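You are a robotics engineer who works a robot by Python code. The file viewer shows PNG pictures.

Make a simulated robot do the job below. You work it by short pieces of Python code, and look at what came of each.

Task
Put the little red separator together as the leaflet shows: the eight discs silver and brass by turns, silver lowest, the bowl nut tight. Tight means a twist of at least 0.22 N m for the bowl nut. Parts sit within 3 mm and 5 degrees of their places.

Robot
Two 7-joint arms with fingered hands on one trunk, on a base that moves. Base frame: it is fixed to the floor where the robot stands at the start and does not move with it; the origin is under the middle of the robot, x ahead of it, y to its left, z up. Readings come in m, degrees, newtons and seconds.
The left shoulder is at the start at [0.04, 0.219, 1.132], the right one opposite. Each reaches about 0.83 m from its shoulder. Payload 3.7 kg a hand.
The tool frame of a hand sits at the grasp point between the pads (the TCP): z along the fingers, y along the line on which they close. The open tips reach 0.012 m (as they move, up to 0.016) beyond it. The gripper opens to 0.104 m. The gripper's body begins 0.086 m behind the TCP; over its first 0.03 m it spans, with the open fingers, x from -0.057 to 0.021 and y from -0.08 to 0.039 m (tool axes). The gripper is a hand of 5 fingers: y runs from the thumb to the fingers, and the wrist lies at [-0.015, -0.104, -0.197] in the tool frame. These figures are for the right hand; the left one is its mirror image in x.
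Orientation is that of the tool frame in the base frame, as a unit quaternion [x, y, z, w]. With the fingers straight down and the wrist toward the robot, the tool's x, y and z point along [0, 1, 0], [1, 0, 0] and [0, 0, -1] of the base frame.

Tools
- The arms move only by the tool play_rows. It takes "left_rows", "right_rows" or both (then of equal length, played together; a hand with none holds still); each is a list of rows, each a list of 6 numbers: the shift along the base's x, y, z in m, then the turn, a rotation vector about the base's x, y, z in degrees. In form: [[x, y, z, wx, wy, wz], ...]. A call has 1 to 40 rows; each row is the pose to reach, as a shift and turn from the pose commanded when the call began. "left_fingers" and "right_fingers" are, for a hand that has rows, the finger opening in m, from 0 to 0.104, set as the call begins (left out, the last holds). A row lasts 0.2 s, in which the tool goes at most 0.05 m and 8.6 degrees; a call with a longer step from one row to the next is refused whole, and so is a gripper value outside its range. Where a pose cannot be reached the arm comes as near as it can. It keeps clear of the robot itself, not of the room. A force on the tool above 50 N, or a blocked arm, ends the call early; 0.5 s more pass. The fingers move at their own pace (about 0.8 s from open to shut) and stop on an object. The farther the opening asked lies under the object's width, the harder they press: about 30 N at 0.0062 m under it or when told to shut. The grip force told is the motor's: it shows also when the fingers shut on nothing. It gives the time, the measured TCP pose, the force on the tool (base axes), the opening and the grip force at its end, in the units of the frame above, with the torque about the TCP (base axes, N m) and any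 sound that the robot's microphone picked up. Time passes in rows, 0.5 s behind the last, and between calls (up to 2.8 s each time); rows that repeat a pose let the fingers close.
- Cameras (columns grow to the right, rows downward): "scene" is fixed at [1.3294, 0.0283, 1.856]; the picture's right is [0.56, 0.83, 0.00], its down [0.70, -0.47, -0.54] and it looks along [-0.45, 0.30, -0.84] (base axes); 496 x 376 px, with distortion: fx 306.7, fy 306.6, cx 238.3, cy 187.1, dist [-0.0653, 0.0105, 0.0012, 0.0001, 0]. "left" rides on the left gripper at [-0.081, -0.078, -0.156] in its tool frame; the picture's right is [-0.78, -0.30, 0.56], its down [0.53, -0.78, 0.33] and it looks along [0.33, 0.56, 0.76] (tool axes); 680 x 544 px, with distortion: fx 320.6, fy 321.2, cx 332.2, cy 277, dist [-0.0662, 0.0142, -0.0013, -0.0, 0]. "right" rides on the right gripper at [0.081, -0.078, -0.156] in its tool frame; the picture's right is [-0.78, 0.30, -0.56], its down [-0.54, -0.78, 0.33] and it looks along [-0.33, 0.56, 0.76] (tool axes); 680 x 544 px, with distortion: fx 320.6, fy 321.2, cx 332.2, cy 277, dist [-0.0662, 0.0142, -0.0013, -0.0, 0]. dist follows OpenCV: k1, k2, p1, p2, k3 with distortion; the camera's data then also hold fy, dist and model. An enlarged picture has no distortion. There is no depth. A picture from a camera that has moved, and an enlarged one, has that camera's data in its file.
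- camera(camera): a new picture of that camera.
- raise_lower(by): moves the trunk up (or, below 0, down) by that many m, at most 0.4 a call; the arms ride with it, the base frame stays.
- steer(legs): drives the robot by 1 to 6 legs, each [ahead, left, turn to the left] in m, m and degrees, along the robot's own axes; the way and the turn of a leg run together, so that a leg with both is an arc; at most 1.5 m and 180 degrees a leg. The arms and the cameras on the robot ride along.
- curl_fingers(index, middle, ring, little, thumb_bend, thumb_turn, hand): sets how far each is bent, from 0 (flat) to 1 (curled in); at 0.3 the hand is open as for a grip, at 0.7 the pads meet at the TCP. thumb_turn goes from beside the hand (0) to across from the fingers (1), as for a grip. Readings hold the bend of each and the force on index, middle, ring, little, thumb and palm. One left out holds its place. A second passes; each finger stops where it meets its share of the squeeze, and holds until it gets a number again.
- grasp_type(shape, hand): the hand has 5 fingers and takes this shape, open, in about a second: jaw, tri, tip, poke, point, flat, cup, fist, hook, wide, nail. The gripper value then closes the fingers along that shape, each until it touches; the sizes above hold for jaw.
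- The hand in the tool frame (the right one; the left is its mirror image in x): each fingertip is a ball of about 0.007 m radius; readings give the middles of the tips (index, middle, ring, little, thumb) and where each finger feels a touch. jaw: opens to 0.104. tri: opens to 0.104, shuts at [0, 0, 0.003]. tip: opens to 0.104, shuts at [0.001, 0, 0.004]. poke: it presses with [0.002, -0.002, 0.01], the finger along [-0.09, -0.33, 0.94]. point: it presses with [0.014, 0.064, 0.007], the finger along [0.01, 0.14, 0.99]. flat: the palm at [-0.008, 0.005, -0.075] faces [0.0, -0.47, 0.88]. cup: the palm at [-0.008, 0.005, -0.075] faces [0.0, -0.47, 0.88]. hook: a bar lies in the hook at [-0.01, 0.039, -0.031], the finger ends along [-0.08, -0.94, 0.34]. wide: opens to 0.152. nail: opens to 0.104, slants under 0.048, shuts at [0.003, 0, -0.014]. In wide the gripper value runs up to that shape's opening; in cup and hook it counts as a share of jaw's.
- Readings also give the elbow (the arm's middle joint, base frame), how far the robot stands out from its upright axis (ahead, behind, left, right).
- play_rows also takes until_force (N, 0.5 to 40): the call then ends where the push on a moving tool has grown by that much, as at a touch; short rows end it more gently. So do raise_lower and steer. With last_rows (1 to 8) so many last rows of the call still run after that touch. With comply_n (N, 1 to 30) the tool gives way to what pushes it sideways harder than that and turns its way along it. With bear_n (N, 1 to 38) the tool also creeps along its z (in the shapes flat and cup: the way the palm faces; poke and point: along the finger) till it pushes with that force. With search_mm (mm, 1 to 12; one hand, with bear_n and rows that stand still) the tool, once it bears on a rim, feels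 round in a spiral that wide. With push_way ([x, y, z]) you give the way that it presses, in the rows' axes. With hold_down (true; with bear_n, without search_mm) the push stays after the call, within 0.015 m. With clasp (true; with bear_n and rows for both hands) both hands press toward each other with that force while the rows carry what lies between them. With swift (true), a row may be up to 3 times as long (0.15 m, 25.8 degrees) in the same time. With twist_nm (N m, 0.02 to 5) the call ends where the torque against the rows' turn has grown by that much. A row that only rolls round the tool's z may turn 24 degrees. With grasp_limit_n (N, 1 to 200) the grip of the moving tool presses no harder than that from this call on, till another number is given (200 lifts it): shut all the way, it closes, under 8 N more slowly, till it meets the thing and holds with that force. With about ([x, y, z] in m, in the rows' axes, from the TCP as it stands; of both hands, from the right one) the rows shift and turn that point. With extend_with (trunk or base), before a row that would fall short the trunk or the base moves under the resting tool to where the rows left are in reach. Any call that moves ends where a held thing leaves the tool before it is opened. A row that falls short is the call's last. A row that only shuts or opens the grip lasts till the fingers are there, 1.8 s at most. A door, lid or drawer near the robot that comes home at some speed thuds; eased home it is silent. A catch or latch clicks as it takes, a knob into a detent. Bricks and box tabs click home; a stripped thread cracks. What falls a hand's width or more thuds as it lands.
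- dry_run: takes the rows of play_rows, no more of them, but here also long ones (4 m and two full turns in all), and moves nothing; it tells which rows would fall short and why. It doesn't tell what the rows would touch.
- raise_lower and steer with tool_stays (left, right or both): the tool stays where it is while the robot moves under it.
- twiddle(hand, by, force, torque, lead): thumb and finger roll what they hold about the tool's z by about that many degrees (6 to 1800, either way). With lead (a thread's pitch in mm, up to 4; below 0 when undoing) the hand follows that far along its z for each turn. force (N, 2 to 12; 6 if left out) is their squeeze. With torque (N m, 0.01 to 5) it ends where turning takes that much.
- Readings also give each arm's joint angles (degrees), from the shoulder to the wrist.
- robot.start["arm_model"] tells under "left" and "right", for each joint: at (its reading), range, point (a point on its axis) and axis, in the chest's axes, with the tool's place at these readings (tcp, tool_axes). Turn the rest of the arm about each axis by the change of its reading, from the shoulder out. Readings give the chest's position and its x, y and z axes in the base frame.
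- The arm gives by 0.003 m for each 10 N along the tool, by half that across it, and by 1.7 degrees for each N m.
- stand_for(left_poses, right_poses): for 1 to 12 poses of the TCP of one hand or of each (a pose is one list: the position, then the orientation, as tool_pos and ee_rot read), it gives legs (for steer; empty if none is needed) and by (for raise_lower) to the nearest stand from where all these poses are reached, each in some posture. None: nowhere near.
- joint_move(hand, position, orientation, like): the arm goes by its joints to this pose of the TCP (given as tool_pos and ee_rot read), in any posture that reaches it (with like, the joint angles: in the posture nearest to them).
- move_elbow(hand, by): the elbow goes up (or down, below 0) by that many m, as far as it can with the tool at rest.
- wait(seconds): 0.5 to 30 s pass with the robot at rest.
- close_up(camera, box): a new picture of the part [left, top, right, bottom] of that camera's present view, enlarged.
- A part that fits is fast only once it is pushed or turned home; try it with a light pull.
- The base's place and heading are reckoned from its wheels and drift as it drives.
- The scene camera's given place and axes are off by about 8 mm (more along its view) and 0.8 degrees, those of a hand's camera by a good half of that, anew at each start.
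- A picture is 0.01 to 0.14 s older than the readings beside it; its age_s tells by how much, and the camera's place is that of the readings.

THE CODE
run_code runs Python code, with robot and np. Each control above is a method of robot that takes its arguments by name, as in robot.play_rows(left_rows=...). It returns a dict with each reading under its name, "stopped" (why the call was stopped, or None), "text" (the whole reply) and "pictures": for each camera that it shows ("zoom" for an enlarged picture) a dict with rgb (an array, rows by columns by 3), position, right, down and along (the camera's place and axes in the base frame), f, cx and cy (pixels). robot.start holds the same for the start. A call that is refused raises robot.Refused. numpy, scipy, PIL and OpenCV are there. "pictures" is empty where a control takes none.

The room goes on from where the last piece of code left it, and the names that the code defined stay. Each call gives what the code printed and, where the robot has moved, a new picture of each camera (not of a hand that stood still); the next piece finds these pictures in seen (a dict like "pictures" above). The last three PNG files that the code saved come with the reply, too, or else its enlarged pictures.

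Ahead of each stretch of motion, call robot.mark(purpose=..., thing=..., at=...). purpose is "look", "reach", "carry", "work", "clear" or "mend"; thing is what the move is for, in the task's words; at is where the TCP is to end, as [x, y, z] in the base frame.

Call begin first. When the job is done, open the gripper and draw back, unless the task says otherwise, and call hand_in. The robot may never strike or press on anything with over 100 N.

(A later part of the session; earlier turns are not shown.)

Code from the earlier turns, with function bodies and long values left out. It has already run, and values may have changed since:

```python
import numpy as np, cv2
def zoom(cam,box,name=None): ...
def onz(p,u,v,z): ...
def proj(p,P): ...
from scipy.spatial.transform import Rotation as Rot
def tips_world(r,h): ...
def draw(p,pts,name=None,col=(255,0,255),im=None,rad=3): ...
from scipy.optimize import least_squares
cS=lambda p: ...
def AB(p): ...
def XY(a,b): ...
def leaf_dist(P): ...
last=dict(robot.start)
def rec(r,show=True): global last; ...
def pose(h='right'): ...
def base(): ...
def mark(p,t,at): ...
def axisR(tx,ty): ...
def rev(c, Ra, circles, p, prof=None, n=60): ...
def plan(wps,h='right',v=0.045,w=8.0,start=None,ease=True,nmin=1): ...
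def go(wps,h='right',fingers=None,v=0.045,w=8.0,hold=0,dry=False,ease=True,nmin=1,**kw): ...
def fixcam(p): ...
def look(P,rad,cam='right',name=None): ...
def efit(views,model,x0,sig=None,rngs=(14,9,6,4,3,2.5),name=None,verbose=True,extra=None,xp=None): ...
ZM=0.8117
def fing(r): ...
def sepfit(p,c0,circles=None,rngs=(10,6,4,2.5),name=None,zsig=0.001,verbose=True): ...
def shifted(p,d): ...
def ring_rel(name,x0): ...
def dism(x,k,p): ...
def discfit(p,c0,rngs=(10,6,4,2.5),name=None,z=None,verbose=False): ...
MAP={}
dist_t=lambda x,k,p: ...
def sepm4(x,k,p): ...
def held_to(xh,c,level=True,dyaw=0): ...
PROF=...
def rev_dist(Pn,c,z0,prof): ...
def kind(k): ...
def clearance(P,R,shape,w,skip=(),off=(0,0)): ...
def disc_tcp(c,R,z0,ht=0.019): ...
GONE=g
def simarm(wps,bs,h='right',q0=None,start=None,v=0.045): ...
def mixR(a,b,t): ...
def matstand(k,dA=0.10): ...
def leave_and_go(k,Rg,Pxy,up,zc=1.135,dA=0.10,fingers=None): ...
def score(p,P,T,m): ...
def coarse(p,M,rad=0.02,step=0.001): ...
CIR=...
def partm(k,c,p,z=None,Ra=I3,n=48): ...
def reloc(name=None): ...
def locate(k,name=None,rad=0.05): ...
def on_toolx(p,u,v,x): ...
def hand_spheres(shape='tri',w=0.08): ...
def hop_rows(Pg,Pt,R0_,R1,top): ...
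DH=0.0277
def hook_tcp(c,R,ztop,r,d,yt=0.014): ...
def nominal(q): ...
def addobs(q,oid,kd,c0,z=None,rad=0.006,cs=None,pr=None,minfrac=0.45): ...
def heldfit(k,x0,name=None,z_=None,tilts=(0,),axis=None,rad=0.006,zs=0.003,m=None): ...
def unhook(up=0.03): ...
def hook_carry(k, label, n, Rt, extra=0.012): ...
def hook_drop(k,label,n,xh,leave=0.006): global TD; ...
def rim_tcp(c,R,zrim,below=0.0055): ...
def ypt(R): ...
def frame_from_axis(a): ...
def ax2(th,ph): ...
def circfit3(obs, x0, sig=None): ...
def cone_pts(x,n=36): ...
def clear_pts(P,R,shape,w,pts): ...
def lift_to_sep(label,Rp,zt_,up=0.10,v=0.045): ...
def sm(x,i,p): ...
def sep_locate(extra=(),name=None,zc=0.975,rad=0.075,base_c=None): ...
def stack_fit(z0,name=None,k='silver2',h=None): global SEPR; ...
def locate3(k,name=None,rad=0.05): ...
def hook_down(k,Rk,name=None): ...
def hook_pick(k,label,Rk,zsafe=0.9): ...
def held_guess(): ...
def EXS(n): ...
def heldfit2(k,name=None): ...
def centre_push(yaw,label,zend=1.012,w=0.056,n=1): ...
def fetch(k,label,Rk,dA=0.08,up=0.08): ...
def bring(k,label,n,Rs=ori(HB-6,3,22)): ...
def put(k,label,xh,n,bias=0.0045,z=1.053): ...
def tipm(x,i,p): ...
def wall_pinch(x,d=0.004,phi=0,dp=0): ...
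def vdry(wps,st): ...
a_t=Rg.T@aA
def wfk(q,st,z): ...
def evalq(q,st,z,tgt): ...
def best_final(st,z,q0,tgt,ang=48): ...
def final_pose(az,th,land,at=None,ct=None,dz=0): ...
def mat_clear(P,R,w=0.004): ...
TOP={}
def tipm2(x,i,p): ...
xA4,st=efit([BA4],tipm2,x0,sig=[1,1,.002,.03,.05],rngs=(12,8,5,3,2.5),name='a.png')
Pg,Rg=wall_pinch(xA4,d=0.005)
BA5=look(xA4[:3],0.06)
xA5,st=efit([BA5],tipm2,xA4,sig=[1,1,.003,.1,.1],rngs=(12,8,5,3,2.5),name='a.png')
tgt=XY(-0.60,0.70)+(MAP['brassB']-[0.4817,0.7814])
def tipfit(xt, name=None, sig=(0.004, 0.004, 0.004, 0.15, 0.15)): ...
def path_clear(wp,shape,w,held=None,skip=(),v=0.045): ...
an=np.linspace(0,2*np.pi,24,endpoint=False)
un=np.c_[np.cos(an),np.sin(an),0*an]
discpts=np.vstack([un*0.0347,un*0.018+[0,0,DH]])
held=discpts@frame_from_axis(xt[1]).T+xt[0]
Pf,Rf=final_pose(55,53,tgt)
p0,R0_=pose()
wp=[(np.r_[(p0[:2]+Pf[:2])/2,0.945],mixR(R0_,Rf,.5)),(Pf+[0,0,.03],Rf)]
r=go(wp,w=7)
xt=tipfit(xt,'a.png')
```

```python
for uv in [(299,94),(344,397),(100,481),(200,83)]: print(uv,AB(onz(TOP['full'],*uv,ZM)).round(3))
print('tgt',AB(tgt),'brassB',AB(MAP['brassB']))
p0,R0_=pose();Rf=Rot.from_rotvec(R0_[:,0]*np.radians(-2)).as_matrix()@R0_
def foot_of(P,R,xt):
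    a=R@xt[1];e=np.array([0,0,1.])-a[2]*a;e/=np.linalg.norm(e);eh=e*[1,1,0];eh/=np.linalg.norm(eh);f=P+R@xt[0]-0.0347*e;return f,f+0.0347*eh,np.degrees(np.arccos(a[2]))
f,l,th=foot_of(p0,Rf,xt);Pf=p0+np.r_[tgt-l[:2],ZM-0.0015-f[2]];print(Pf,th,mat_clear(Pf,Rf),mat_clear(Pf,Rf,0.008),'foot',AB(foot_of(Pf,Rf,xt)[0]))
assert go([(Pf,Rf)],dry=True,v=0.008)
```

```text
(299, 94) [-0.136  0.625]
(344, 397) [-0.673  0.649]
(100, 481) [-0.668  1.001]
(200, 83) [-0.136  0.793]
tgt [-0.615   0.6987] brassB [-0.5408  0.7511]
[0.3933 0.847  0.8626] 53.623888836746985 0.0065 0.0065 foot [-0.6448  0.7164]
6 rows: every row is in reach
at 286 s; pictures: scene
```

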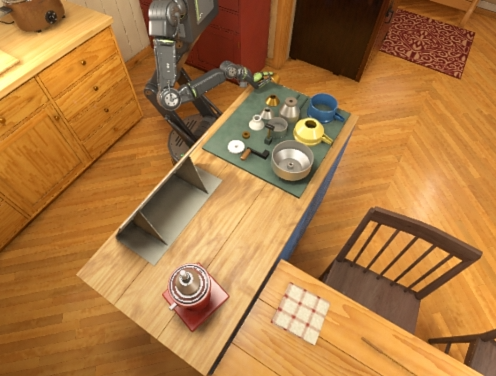

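```python
tgt=XY(-0.592,0.682);Pf=p0+np.r_[tgt-l[:2],ZM-0.0015-f[2]];print(clearance(Pf,Rf,'tri',0.008))
r=go([(Pf+[0,0,.012],Rf),(Pf,Rf)],v=0.007,until_force=2.5);fing(r)
xt=tipfit(xt,'a.png');print(foot_of(*pose(),xt))
```

```text
(np.float64(0.045), 'brassB')
t 287.8 stop: None | pos [0.3862 0.8193 0.8629] F [-0.4  0.2  0.2] w 0.002 gf 4.6
   q [  -0.8   31.   -40.   118.9 -160.5   39.7    4. ] elbow AB [-0.196  0.387] 0.9383 base [0.0262, 0.6128, 33.2] chest z 1.2186
[2.1, 1.7, 0.0, 0.1, 4.1, 0.0] [0.0096, 0.0057, 0.0047] [-0.0079, 0.0082, 0.0037] [-0.0004, -0.0101, 0.0015] [[0.0105, 0.0009, 0.0028], [-0.0086, 0.0021, 0.0031], None, None, [0.0009, -0.0036, 0.0028]]
in tool (array([0.0028, 0.0232, 0.0079]), array([ 0.0735, -0.6333,  0.7704])) axis from up 46.8 [(67, 155, 0.61)]
(array([0.398 , 0.8506, 0.815 ]), array([0.3875, 0.8175, 0.815 ]), np.float64(46.83182074951432))
at 288 s; pictures: scene, right, a.png
```

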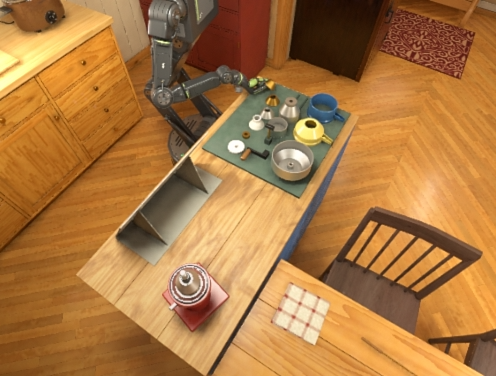

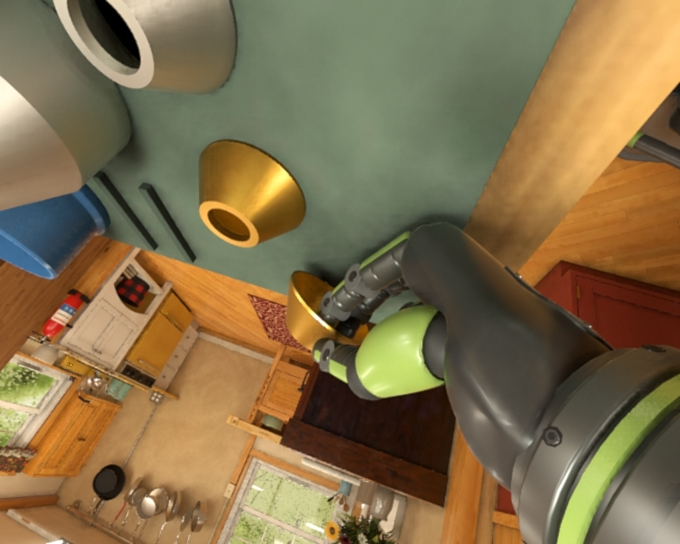

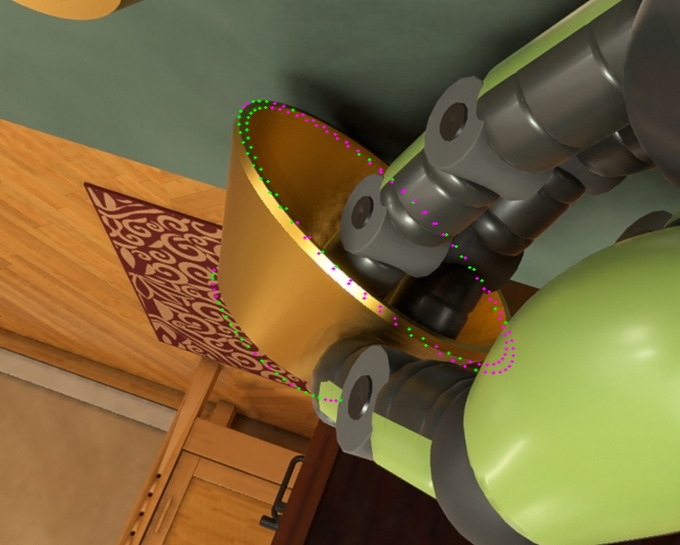

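```python
p0,R0_=pose();d=-R0_[:,2]*[1,1,0];d/=np.linalg.norm(d)
wp=[(p0+0.002*d,R0_),(p0+0.03*d,R0_),(p0+0.052*d+[0,0,.004],R0_)]
assert go(wp,dry=True,v=0.007)
mark('mend','sixth disc (brass), to stand it upright',wp[-1][0])
r=go([(p0,None)],fingers=0.010);fing(r)
r=go(wp,v=0.007);fing(r)
z_=look(np.r_[tgt,ZM+.015],0.06,name='a.png')
```

```text
9 rows: every row is in reach
t 288.9 stop: None | pos [0.3864 0.8192 0.8629] F [0.9 0.  0.2] w 0.0092 gf 0.1
   q [  -0.8   31.   -40.   118.9 -160.4   39.8    4. ] elbow AB [-0.196  0.387] 0.9383 base [0.0262, 0.6128, 33.2] chest z 1.2186
[0.0, 1.1, 0.1, 0.0, 0.0, 0.0] [0.0091, 0.0135, 0.0043] [-0.0072, 0.0114, 0.0044] [-0.0005, -0.0125, 0.0029] [None, [-0.0082, 0.0493, -0.0315], None, None, None]
t 291.2 stop: None | pos [0.3751 0.77   0.8659] F [-0.7 -0.6 -0.3] w 0.0093 gf 0.0
   q [ -13.9   32.9  -29.4  125.1 -154.2   37.8   -6.8] elbow AB [-0.175  0.33 ] 0.9487 base [0.0262, 0.6128, 33.2] chest z 1.2181
[0.1, 0.1, 0.1, 0.0, 0.0, 0.1] [0.0091, 0.0135, 0.0043] [-0.0072, 0.0114, 0.0044] [0.0004, -0.0115, 0.0032] None
at 291 s; pictures: scene, right, a.png
```

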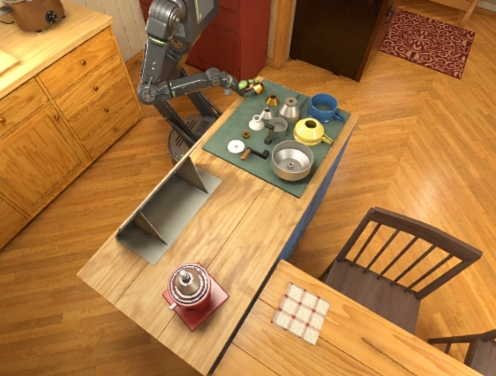

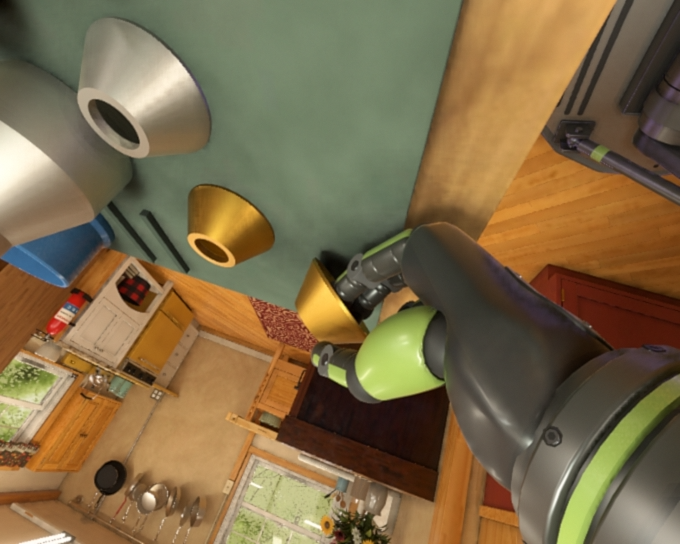

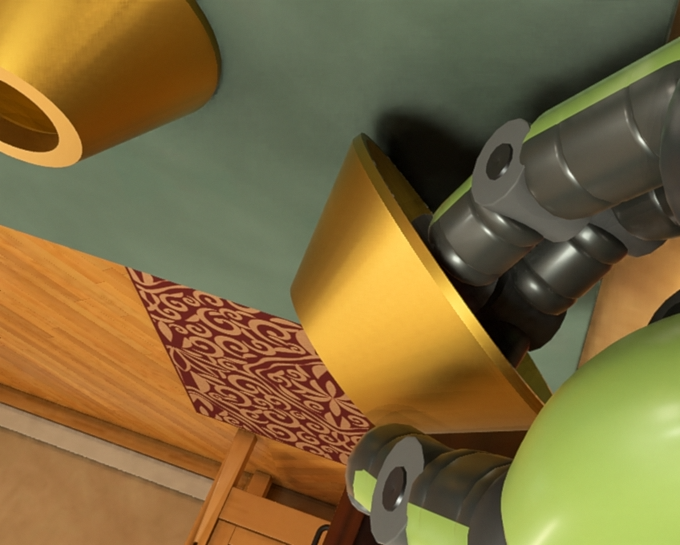

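```python
z_=look(pose()[0]+0.03*pose()[1][:,2]-[0,0,.025],0.06,name='a.png')
zs=zoom('scene',[225,60,295,113],'b.png')
zl=zoom('left',[560,60,680,330],'c.png')
```

```text
at 291 s; pictures: a.png, b.png, c.png
```

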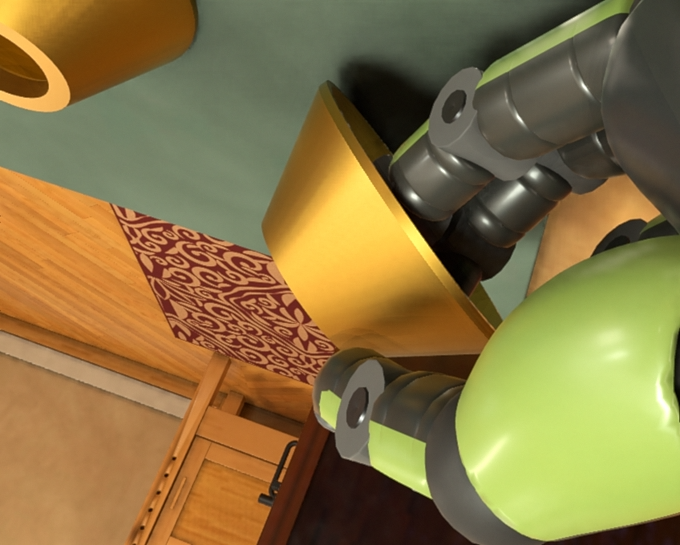

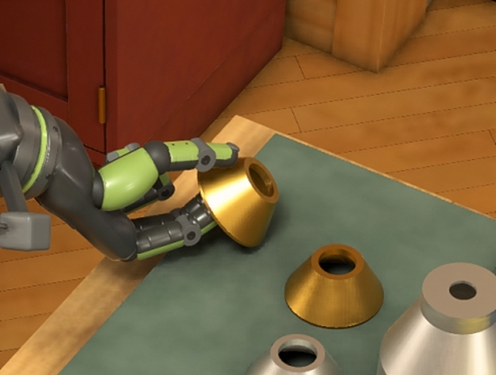

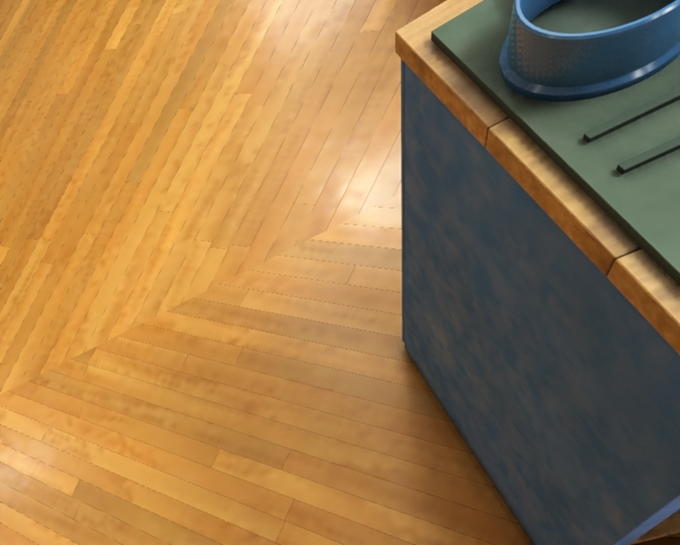

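```python
zsc=cS(zs)
def conem(x,i,p):
    Ra=frame_from_axis(ax2(x[3],x[4]));c=x[:3]+(np.r_[x[5:7],0] if i==1 else 0)
    P,T,m=rev(c,Ra,[(0.0347,0,'vis'),(0.018,0.0277,'vis')]+([(0.0129,0.0277,'all')] if i==1 else []),p,[(0.0345,0),(0.0178,0.0276)],n=64)
    # the two silhouette lines of the cone
    cam=Ra.T@(np.array(p['position'])-c);hA=0.0347*0.0277/(0.0347-0.018);ca=0.0347*(hA-cam[2])/hA/np.hypot(*cam[:2]);ph=np.arctan2(cam[1],cam[0])
    for s in(1,-1):
        a=ph+s*np.arccos(np.clip(ca,-1,1));u=np.array([np.cos(a),np.sin(a),0]);A_=u*0.0347;B_=u*0.018+[0,0,.0277];t=np.linspace(.1,.9,14)[:,None]
        P=np.vstack([P,(A_*(1-t)+B_*t)@Ra.T+c]);T=np.vstack([T,np.tile((B_-A_)/np.linalg.norm(B_-A_)@Ra.T,(14,1))]);m=np.r_[m,np.ones(14,bool)]
    return P,T,m
pts=[(329,82),(345,118),(375,180),(415,240),(455,295),(490,335)];pts2=[(263,228),(275,262),(300,305),(330,340)]
x0=np.r_[0.385,0.79,0.84,np.radians(50),np.radians(75)]
xc,e=circfit3([(z_,pts,0.0347,0.0),(z_,pts2,0.018,0.0277)],x0);print(xc,np.degrees(xc[3:]),e)
best=None
for th in(45,55,65):
  for ph in(65,80,95):
    for s in (0.02,0.035):
      x=np.r_[pose()[0][:2]+s*np.array([np.cos(1.37),np.sin(1.37)]),ZM+.0347*np.sin(np.radians(th)),np.radians(th),np.radians(ph),0,0]
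      x,st=efit([z_,zsc],conem,x,sig=[1,1,1,1,1,.01,.01],rngs=(30,20,12,8,5,3),verbose=False,extra=lambda y:[(y[2]-ZM-.0347*np.sin(y[3]))/0.0005])
      if best is None or st[0][0]+st[1][0]>best[0]: best=(st[0][0]+st[1][0],x)
xc,st=efit([z_,zsc],conem,best[1],sig=[1,1,1,1,1,.01,.01],rngs=(3,),name='a.png');print(np.degrees(xc[3:5]))
p_,R_=pose();xt=(R_.T@(xc[:3]-p_),R_.T@ax2(*xc[3:5]));f,l,th=foot_of(p_,R_,xt);print(xt,AB(f),AB(l),th,'top rim in tool',R_.T@(2*xc[:3]-f-p_))
```

```text
[0.3805 0.7773 0.8336 0.7112 0.7439] [40.7496 42.6196] 2.4060149861030715
fit [ 0.3842  0.7714  0.8408  0.8014  0.9595  0.0034 -0.0087] [(33, 123, 0.49), (169, 196, 0.47)]
[45.9156 54.9758]
(array([0.0086, 0.0253, 0.0014]), array([ 0.2832, -0.6447,  0.71  ])) [-0.568   0.6796] [-0.5498  0.65  ] 45.91564839506719 top rim in tool [-0.0008 -0.0012 -0.0189]
at 291 s; pictures: a.png
```

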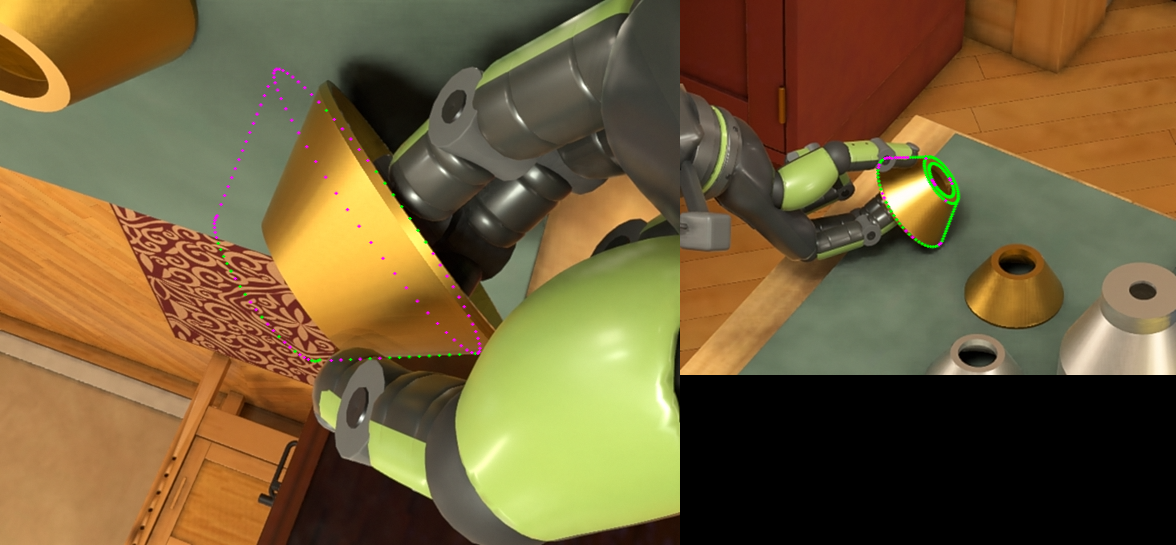

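```python
V=fixcam(robot.camera(camera='right')['pictures']['right'])
print([AB(onz(V,*uv,ZM)).round(3) for uv in [(461,3),(432,118),(407,215)]],[AB(onz(V,*uv,0.804)).round(3) for uv in [(610,8),(545,128),(482,235)]])
x,st=efit([z_,zsc],conem,np.r_[0.3805,0.7773,0.8336,0.7112,0.7439,0.003,-0.012],sig=[1,1,1,1,1,.02,.02],rngs=(12,8,5,3),name='a.png');print(np.degrees(x[3:5]));xc=x
p_,R_=pose();xt=(R_.T@(xc[:3]-p_),R_.T@ax2(*xc[3:5]));f,l,th=foot_of(p_,R_,xt);print(xt,AB(f),f[2],AB(l),th,'top rim in tool',R_.T@(2*xc[:3]-f-p_))
T=tips_world(last,'right');Ra=frame_from_axis(ax2(*xc[3:5]))
for i in(0,1,4): q_=Ra.T@(T[i]-xc[:3]);print(i,'r,h',np.hypot(*q_[:2]).round(4),q_[2].round(4),'to wall',((0.0347-np.hypot(*q_[:2]))*np.cos(np.radians(31))-q_[2]*np.sin(np.radians(31))).round(4))
```

```text
[array([-0.407,  0.627]), array([-0.443,  0.627]), array([-0.497,  0.627])] [array([-0.405,  0.586]), array([-0.442,  0.585]), array([-0.505,  0.586])]
fit [ 0.3819  0.7708  0.8343  0.7852  0.8935 -0.0007 -0.0026] [(35, 124, 0.54), (154, 197, 0.52)]
[44.9904 51.191 ]
(array([ 0.0064,  0.0317, -0.0002]), array([ 0.321 , -0.6584,  0.6808])) [-0.5672  0.6783] 0.8097195380342296 [-0.551   0.6476] 44.99039511560007 top rim in tool [-0.0047  0.0056 -0.0202]
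0 r,h 0.0103 0.0159 to wall 0.0127
1 r,h 0.0217 0.0121 to wall 0.0049
4 r,h 0.0329 0.0288 to wall -0.0133
at 291 s; pictures: a.png
```

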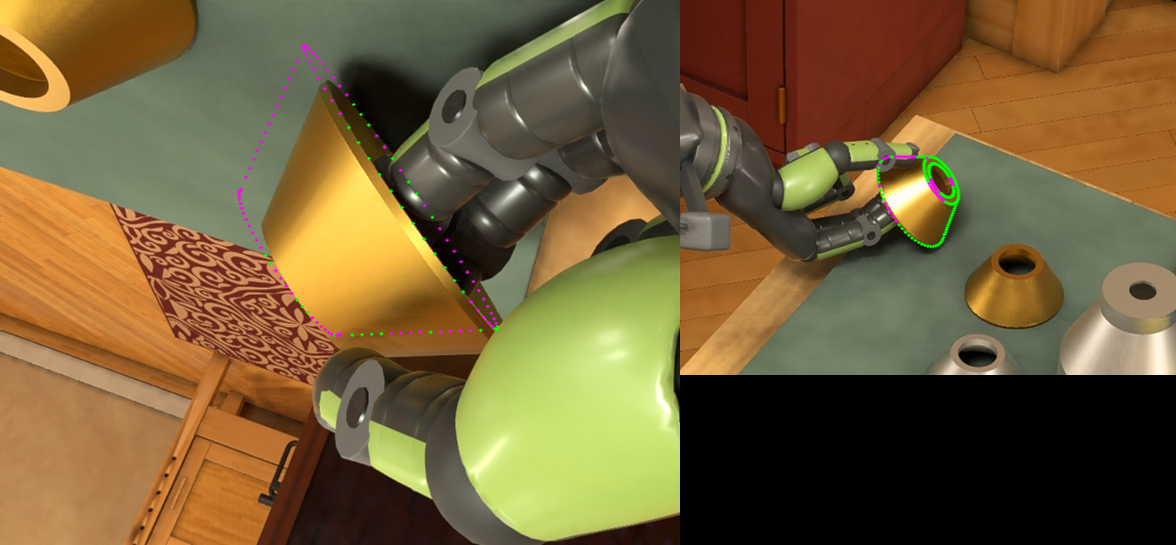

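```python
outl=[(317,97),(295,147),(270,205),(262,229),(272,260),(298,301),(325,335),(400,357),(440,356),(475,354),(341,88),(365,122),(386,149),(484,289),(499,311)]
near=[(345,118),(375,180),(415,240),(455,295),(485,330)]
an2=np.linspace(0,2*np.pi,180,endpoint=False);u2=np.c_[np.cos(an2),np.sin(an2),0*an2]
def f_(x):
    Ra=frame_from_axis(ax2(x[3],x[4]));rim=proj(z_,(u2*0.0347)@Ra.T+x[:3]);hub=proj(z_,(u2*0.018+[0,0,DH])@Ra.T+x[:3])
    H=cv2.convexHull(np.vstack([rim,hub]).astype(np.float32));r=[cv2.pointPolygonTest(H,(float(a),float(b)),True) for a,b in outl]
    rim2=proj(z_,(u2*0.034)@Ra.T+x[:3]).astype(np.float32).reshape(-1,1,2)
    r+=[0.5*cv2.pointPolygonTest(rim2,(float(a),float(b)),True) for a,b in near]
    return np.r_[r,(x[3]-np.radians(45.5))*100,(x[4]-np.radians(53))*100]
s=least_squares(f_,xc[:5],x_scale=[.01,.01,.01,.2,.2],diff_step=1e-3);xc=s.x;print(xc,np.degrees(xc[3:]),s.fun.round(1))
Ra=frame_from_axis(ax2(*xc[3:5]));draw(z_,np.vstack([u2[::3]*0.0347,u2[::3]*0.018+[0,0,DH]])@Ra.T+xc[:3],'a.png',rad=1)
xt=(R_.T@(xc[:3]-p_),R_.T@ax2(*xc[3:5]));f,l,th=foot_of(p_,R_,xt);print(xt,AB(f),f[2],AB(l),th,'top rim in tool',R_.T@(2*xc[:3]-f-p_))
for i in(0,1,4): q_=Ra.T@(T[i]-xc[:3]);print(i,'r,h',np.hypot(*q_[:2]).round(4),q_[2].round(4),'to wall',((0.0347-np.hypot(*q_[:2]))*np.cos(np.radians(31))-q_[2]*np.sin(np.radians(31))).round(4))
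```

```text
[0.3744 0.7771 0.8347 0.8024 0.9338] [45.9736 53.5046] [ 1.2  0.7  0.5 -0.7 -2.1 -0.7 -0.3  0.7  0.3  1.1 -2.7  1.7  1.9 -0.3 -2.3  2.6 -0.6 -0.8 -1.1 -0.6  0.8  0.9]
(array([-0.0021,  0.0316,  0.0045]), array([ 0.3003, -0.6445,  0.7032])) [-0.5766  0.6731] 0.8097428165691325 [-0.5592  0.6431] 45.973637958821726 top rim in tool [-0.0122  0.0051 -0.0155]
0 r,h 0.0152 0.0149 to wall 0.009
1 r,h 0.0174 0.0115 to wall 0.0089
4 r,h 0.0332 0.0277 to wall -0.013
at 291 s; pictures: a.png
```

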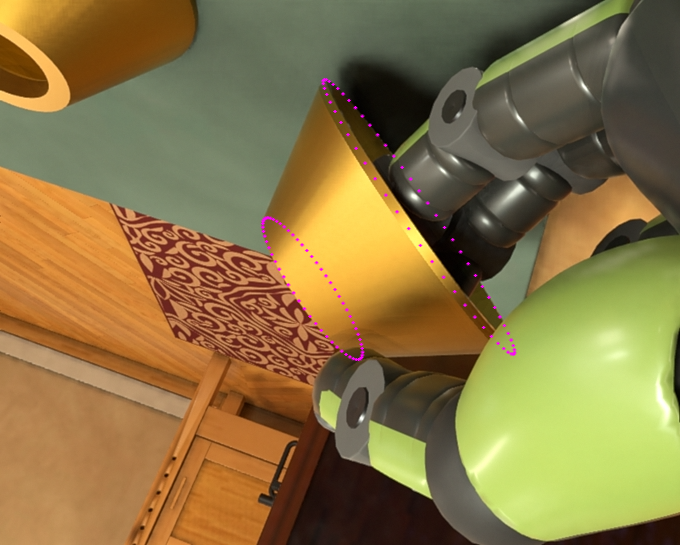

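```python
p0,R0_=pose();sh=XY(-0.036,0.042)
mark('mend','sixth disc (brass), to stand it upright',p0+np.r_[sh,0])
r=go([(p0,None)],fingers=0.0,grasp_limit_n=3);fing(r)
z_=look(pose()[0]+0.015*pose()[1][:,2]-[0,0,.02],0.055,name='a.png')
zs=zoom('scene',[225,60,295,113],'b.png')
```

```text
t 293.0 stop: None | pos [0.3769 0.7699 0.8678] F [0.  0.1 0.1] w 0.0 gf 2.9
   q [ -13.8   32.9  -29.4  125.2 -154.2   38.    -6.7] elbow AB [-0.175  0.33 ] 0.9487 base [0.0262, 0.6128, 33.2] chest z 1.2181
[2.0, 1.7, 0.1, 0.0, 3.3, 0.1] [0.0101, 0.0069, 0.0045] [-0.0086, 0.0068, 0.0051] [-0.0001, -0.01, 0.0035] [[0.0111, 0.0008, 0.0043], [-0.0096, 0.0025, 0.0052], None, None, [0.0012, -0.0028, 0.0031]]
at 293 s; pictures: scene, right, a.png, b.png
```

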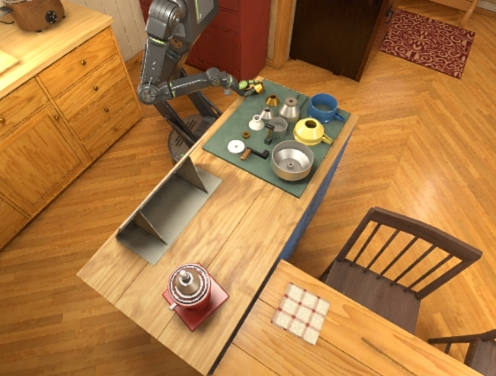

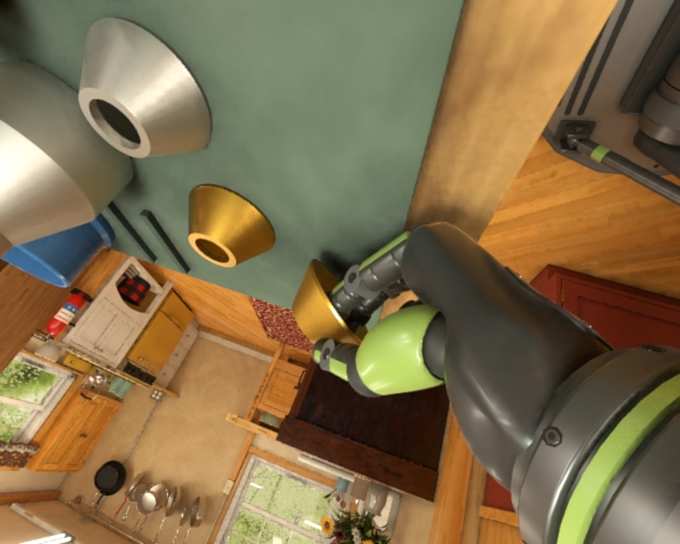

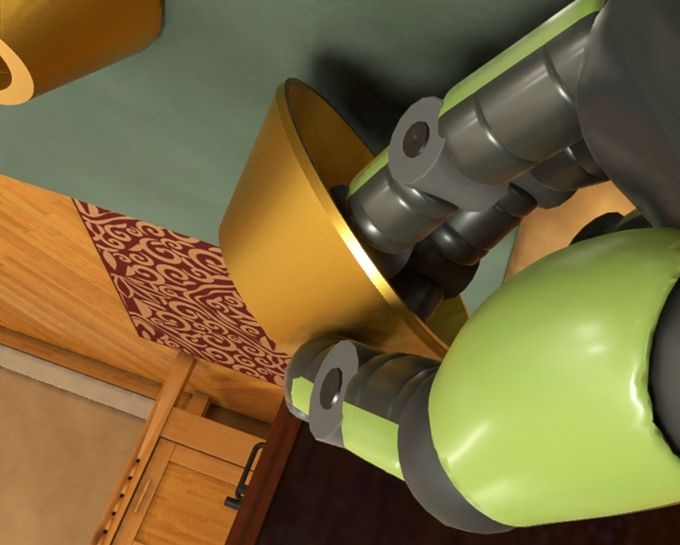

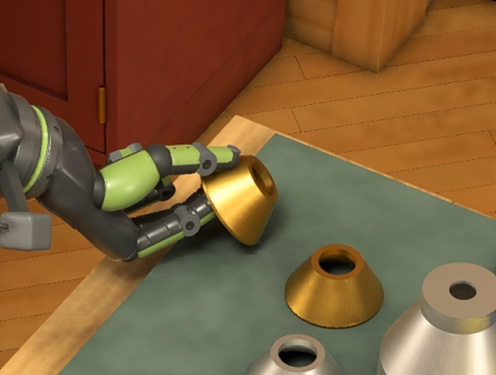

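```python
p0,R0_=pose();P1=np.r_[p0[:2]+sh,0.8645]
wp=[(p0+np.r_[sh*.1,0.006],R0_),(p0+np.r_[sh*.85,0.006],R0_),(P1,R0_)];assert go(wp,dry=True,v=0.012);print(clearance(P1,R0_,'tri',0.004))
r=go(wp,v=0.012);fing(r)
z_=look(pose()[0]+0.015*pose()[1][:,2]-[0,0,.02],0.055,name='c.png')
zs=zoom('scene',[225,60,295,113],'b.png');zsc=cS(zs)
p_,R_=pose();best=None
for th in(48,54):
  for ph in(55,65,75):
    for dz in(-.003,.003):
      x=np.r_[p_+R_@[0,0.028,0.004+dz],np.radians(th),np.radians(ph),0.007,-0.010]
      x,st=efit([z_,zsc],conem,x,sig=[1,1,.003,1,1,.01,.01],rngs=(25,16,10,6,3),verbose=False)
      if best is None or 2*st[0][0]+st[1][0]>best[0]: best=(2*st[0][0]+st[1][0],x)
xc,st=efit([z_,zsc],conem,best[1],sig=[1,1,1,1,1,.01,.01],rngs=(3,),name='a.png');print(np.degrees(xc[3:5]))
xt=(R_.T@(xc[:3]-p_),R_.T@ax2(*xc[3:5]));f,l,th=foot_of(p_,R_,xt);print(xt,AB(f),f[2],AB(l),th,'top rim in tool',R_.T@(2*xc[:3]-f-p_))
```

```text
8 rows: every row is in reach
(np.float64(0.0338), 'brassB')
t 294.8 stop: None | pos [0.4006 0.8205 0.8646] F [ 0.6 -0.5  1.2] w 0.0 gf 2.8
   q [  -4.    26.1  -32.3  117.4 -153.5   41.7   -8. ] elbow AB [-0.218  0.367] 0.9274 base [0.0262, 0.6128, 33.2] chest z 1.2181
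[1.7, 1.5, 0.1, 0.0, 3.7, 0.0] [0.0099, 0.0068, 0.0048] [-0.0086, 0.0068, 0.0051] [-0.0001, -0.01, 0.0035] [[0.0112, 0.0007, 0.0044], [-0.0097, 0.0017, 0.004], None, None, [0.0011, -0.0032, 0.0043]]
fit [ 0.4014  0.8286  0.8367  0.8559  1.0158  0.0063 -0.0116] [(70, 122, 0.48), (141, 195, 0.46)]
[49.0385 58.1993]
(array([-0.0009,  0.0284,  0.006 ]), array([ 0.26  , -0.6006,  0.7561])) [-0.614   0.7161] 0.8105045611820662 [-0.5942  0.6876] 49.03851269249632 top rim in tool [-0.0087  0.0007 -0.0134]
at 295 s; pictures: scene, right, c.png, b.png, a.png
```

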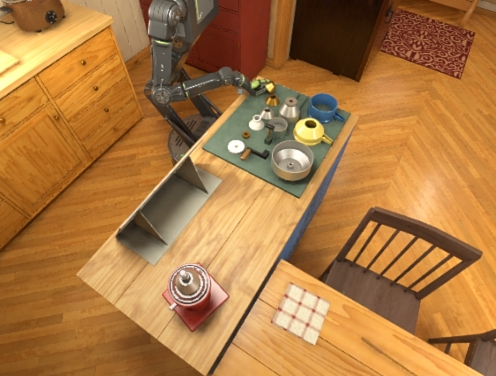

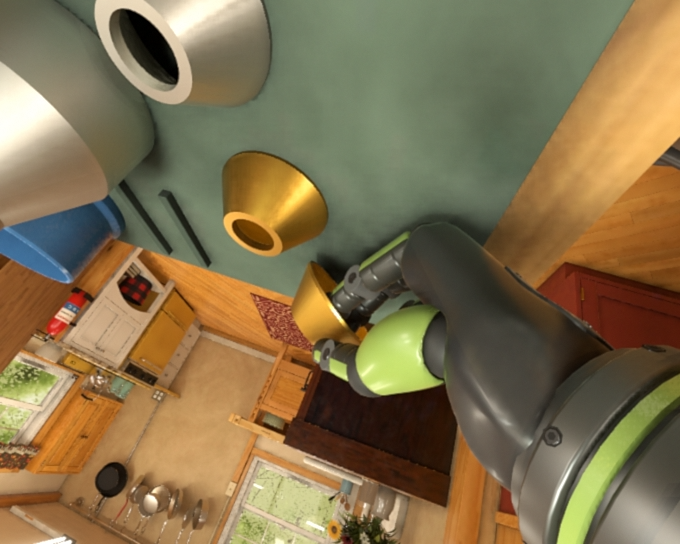

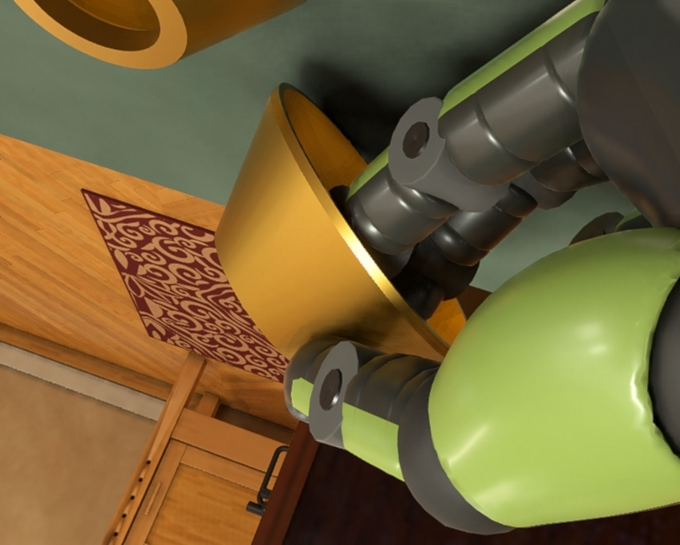

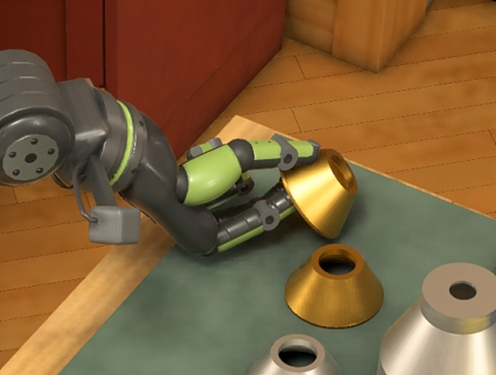

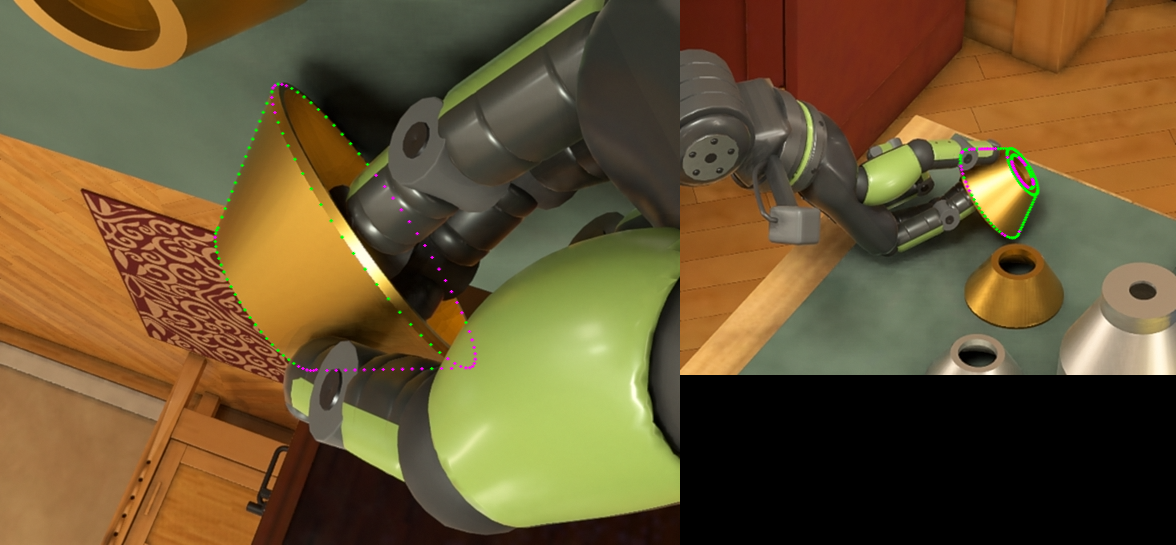

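```python
print([(k,last[k]) for k in last if 'bend' in k])
p_,R_=pose();az=xc[4];fwd=np.array([np.cos(az),np.sin(az),0]);foot=f.copy()
def fspheres(yt=0.0075):
    S=[];k=(0.06-yt)/0.05
    for x_ in(.0095,-.0085):
        tip=np.array([x_,yt,.0045]);dip=tip+[0,0.003+0.0125*k,-0.020+0.006*k];pip=tip+[0,0.005+0.0235*k,-0.044+0.009*k];mcp=np.array([x_,.03,-.07])
        for a,b,r0,r1 in[(tip,dip,.007,.0085),(dip,pip,.0085,.0095),(pip,mcp,.0095,.0095)]:
            for t in np.linspace(0,1,6): S.append([*(a*(1-t)+b*t),r0*(1-t)+r1*t])
    return np.array(S)
def seg_d(q,a,b):
    a,b=np.array(a),np.array(b);t=np.clip((q-a)@(b-a)/((b-a)@(b-a)),0,1);return np.linalg.norm(q-a-t[:,None]*(b-a),axis=1)
def gap(W,r,th):
    a=ax2(np.radians(th),az);e=np.array([0,0,1.])-a[2]*a;e/=np.linalg.norm(e)+1e-12;c=foot+0.0347*e;h=(W-c)@a;q=np.c_[np.linalg.norm(W-c-h[:,None]*a,axis=1),h]
    d=np.minimum(seg_d(q,(.0338,0),(.0172,.0277))-.0009,seg_d(q,(.0135,.022),(.018,.022))-.0007)-r;return d.min(),int(d.argmin())
def settle(P,R,th,yt=0.0075):
    S=fspheres(yt);W=S[:,:3]@R.T+P
    while gap(W,S[:,3],th)[0]<0 and th<75: th+=.5
    while th>1 and gap(W,S[:,3],th-.5)[0]>=0: th-=.5
    return th,gap(W,S[:,3],th)[1],round(float((W[:,2]-S[:,3]).min()-ZM),4)
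tipl=np.array([0,.0075,.0045]);t0=p_+R_@tipl;print('tip s,z',(t0-foot)@fwd,t0[2]-foot[2],settle(p_,R_,49))
def pose_at(de,ds,dz,dyaw=0):
    R=Rot.from_euler('z',dyaw,degrees=True).as_matrix()@Rot.from_rotvec(R_[:,0]*np.radians(-de)).as_matrix()@R_;return t0+ds*fwd+[0,0,dz]-R@tipl,R
key=[(0,0,0,0),(22,-0.005,-0.002,-5),(45,-0.011,-0.008,-10),(66,-0.017,-0.012,-15)];th=49
for u in np.linspace(0,3,13):
    kk=[np.interp(u,range(4),[k_[j] for k_ in key]) for j in range(4)];P,R=pose_at(*kk);th,i,cl=settle(P,R,th);print(np.round(kk,3),th,i%18,cl,'el',np.degrees(np.arcsin(R[2,2])).round())
for yt in(.015,.025,.035,.045,.059): th,i,cl=settle(P,R,th,yt);print(yt,th,i%18,cl)
wp=[pose_at(*k_) for k_ in key[1:]];go(wp,dry=True,w=6);print([clearance(P,R,'tri',0.104) for P,R in wp])
```

```text
[('left_bend', [0.3, 0.3, 0.3, 0.3, 0.3, 0.97]), ('right_bend', [0.68, 0.7, 0.98, 0.99, 0.69, 1.0])]
tip s,z -0.025301300172897983 0.046949549106075406 (56.0, 0, 0.0041)
[0. 0. 0. 0.] 56.0 0 0.0041 el 4.0
[ 5.5   -0.001 -0.    -1.25 ] 55.0 0 0.0068 el -1.0
[11.    -0.002 -0.001 -2.5  ] 54.0 0 0.0098 el -7.0
[16.5   -0.004 -0.002 -3.75 ] 53.0 0 0.0131 el -12.0
[22.    -0.005 -0.002 -5.   ] 52.0 0 0.0165 el -18.0
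[27.75  -0.006 -0.004 -6.25 ] 49.0 0 0.0193 el -24.0
[33.5   -0.008 -0.005 -7.5  ] 46.0 0 0.0222 el -29.0
[39.25  -0.01  -0.007 -8.75 ] 45.5 3 0.0252 el -35.0
[ 45.     -0.011  -0.008 -10.   ] 45.0 3 0.026 el -41.0
[ 50.25   -0.012  -0.009 -11.25 ] 44.5 2 0.0269 el -46.0
[ 55.5    -0.014  -0.01  -12.5  ] 44.5 2 0.0278 el -51.0
[ 60.75   -0.016  -0.011 -13.75 ] 44.0 2 0.0277 el -57.0
[ 66.     -0.017  -0.012 -15.   ] 43.5 2 0.0267 el -62.0
0.015 39.0 2 0.0232
0.025 32.5 1 0.0185
0.035 25.0 0 0.0137
0.045 1.0 0 0.009
0.059 1.0 0 0.0024
13 rows: every row is in reach
[(np.float64(0.0308), 'brassB'), (np.float64(0.0424), 'brassB'), (np.float64(0.0576), 'brassB')]
at 295 s; pictures: scene
```

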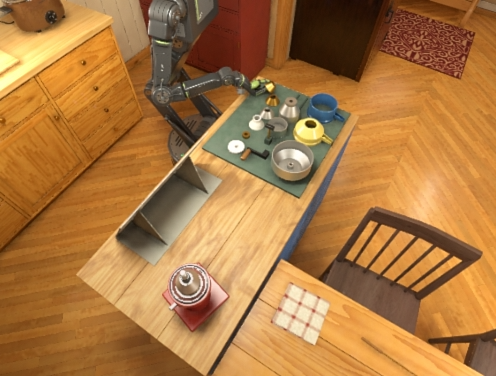

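```python
r=robot.curl_fingers(thumb_bend=0.3,hand='right');rec(r);fing(r);print(r['right_bend'])
key=[(22,-0.005,-0.002,-5),(45,-0.012,-0.007,-10),(68,-0.019,-0.009,-15)];wp=[pose_at(*k_) for k_ in key]
z_=look(pose()[0]+0.015*pose()[1][:,2]-[0,0,.02],0.055,name='c.png')
r=go(wp,w=6);fing(r)
z_=look(np.r_[l[:2],ZM+.03],0.06,name='a.png')
zs=zoom('scene',[225,60,295,113],'b.png')
```

```text
t 296.1 stop: None | pos [0.4006 0.8202 0.8643] F [-0.6 -0.2  0. ] w 0.021 gf 0.1
   q [  -4.    26.1  -32.3  117.5 -153.5   41.8   -8. ] elbow AB [-0.218  0.367] 0.9274 base [0.0262, 0.6128, 33.2] chest z 1.2181
[0.0, 0.1, 0.0, 0.0, 0.1, 0.0] [0.0104, 0.0069, 0.0054] [-0.0086, 0.0068, 0.0051] [-0.0017, -0.0268, 0.0061] None
[0.67, 0.69, 0.98, 0.99, 0.7, 1.0]
t 299.1 stop: None | pos [0.3947 0.8141 0.8558] F [-0.2 -0.5 -0.6] w 0.0512 gf 0.1
   q [  46.3   12.8  -59.9   95.2 -126.   115.4   36.7] elbow AB [-0.335  0.589] 1.0086 base [0.0262, 0.6128, 33.2] chest z 1.2177
[0.0, 0.0, 0.1, 0.1, 0.0, 0.0] [0.0103, 0.0062, 0.0056] [-0.0086, 0.0068, 0.0051] [-0.0073, -0.0583, 0.0013] None
at 299 s; pictures: scene, right, c.png, a.png, b.png
```

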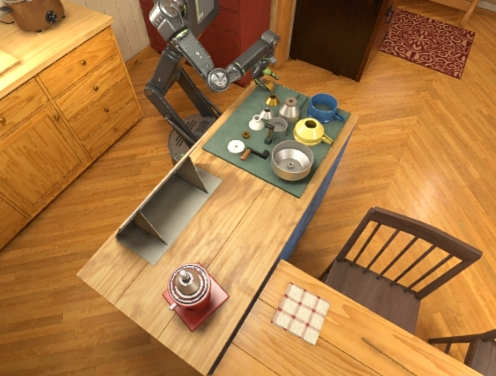

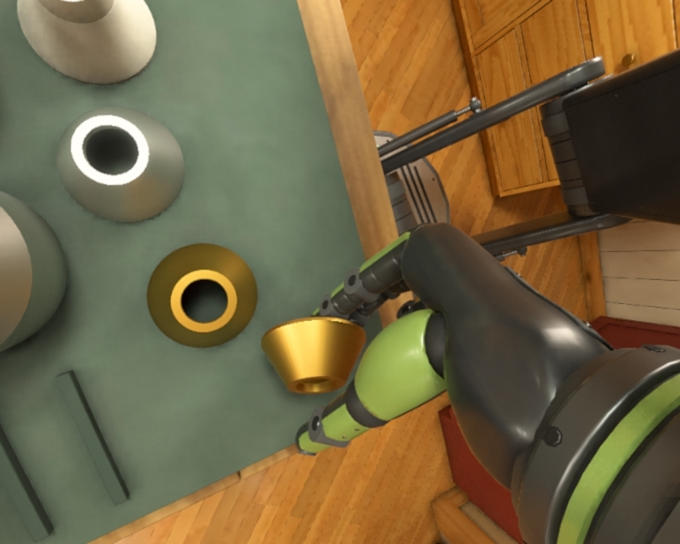

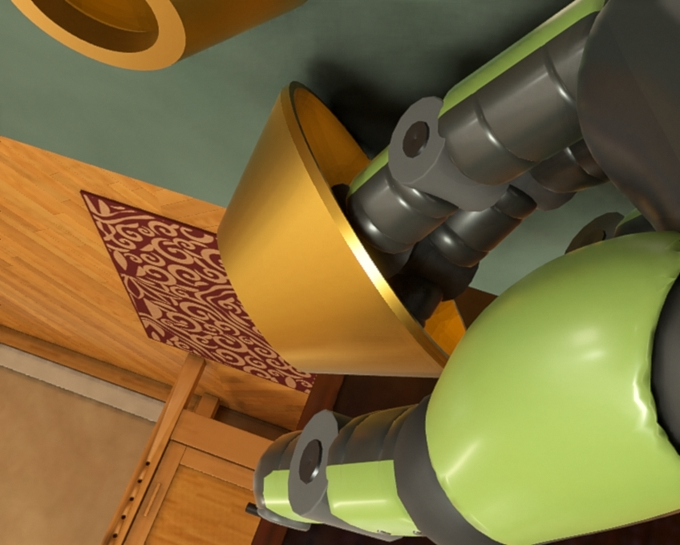

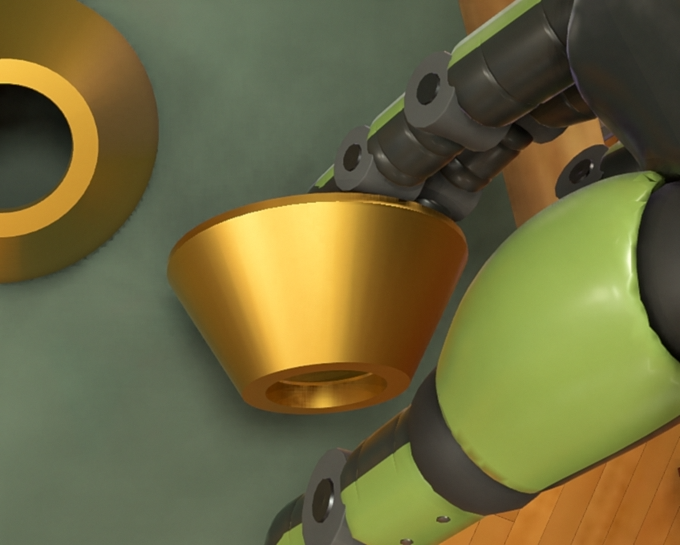

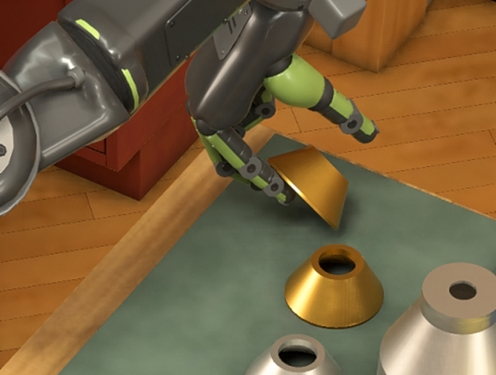

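```python
zsc=cS(zs);p_,R_=pose();best=None
def conem(x,i,p):
    Ra=frame_from_axis(ax2(x[3],x[4]));c=x[:3]+(np.r_[x[5:7],0] if i==1 else 0)
    cam=Ra.T@(np.array(p['position'])-c)
    P,T,m=rev(c,Ra,[(0.0347,0,'vis'),(0.018,0.0277,'vis'),(0.0129,0.0277,'vis')],p,[(0.0345,0),(0.0178,0.0276)],n=64)
    hA=0.0347*0.0277/(0.0347-0.018);ca=0.0347*(hA-cam[2])/hA/np.hypot(*cam[:2]);ph=np.arctan2(cam[1],cam[0])
    for s in(1,-1):
        a=ph+s*np.arccos(np.clip(ca,-1,1));u=np.array([np.cos(a),np.sin(a),0]);A_=u*0.0347;B_=u*0.018+[0,0,.0277];t=np.linspace(.1,.9,14)[:,None]
        P=np.vstack([P,(A_*(1-t)+B_*t)@Ra.T+c]);T=np.vstack([T,np.tile((B_-A_)/np.linalg.norm(B_-A_)@Ra.T,(14,1))]);m=np.r_[m,np.full(14,abs(ca)<1)]
    return P,T,m
xc,e=circfit3([(z_,[(168,268),(190,237),(240,207),(320,194),(400,201),(450,222),(467,250)],0.0347,0.0),(z_,[(244,398),(270,374),(330,362),(390,366),(410,381),(380,403),(310,414),(265,410)],0.018,0.0277)],np.r_[0.395,0.825,0.838,np.radians(50),np.radians(100)]);print(xc,np.degrees(xc[3:]),e)
xc,st=efit([z_,zsc],conem,np.r_[xc,0.0063,-0.0116],sig=[1,1,1,1,1,.01,.01],rngs=(12,8,5,3),name='a.png');print(np.degrees(xc[3:5]))
xt=(R_.T@(xc[:3]-p_),R_.T@ax2(*xc[3:5]));f,l,th=foot_of(p_,R_,xt);print(xt,AB(f),f[2],AB(l),th,'top rim in tool',R_.T@(2*xc[:3]-f-p_))
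```

```text
[0.3983 0.8229 0.8363 0.905  1.5059] [51.8538 86.2817] 1.6344096085388884
fit [ 0.3988  0.8225  0.8372  0.9193  1.5057  0.0069 -0.0108] [(168, 193, 0.38), (149, 191, 0.37)]
[52.6712 86.2706]
(array([-0.0001, -0.0002,  0.0208]), array([-0.3138, -0.9242, -0.2178])) [-0.6152  0.7022] 0.8096029407834855 [-0.5844  0.6864] 52.6712389333474 top rim in tool [ 0.008   0.0049 -0.0125]
at 299 s; pictures: a.png
```

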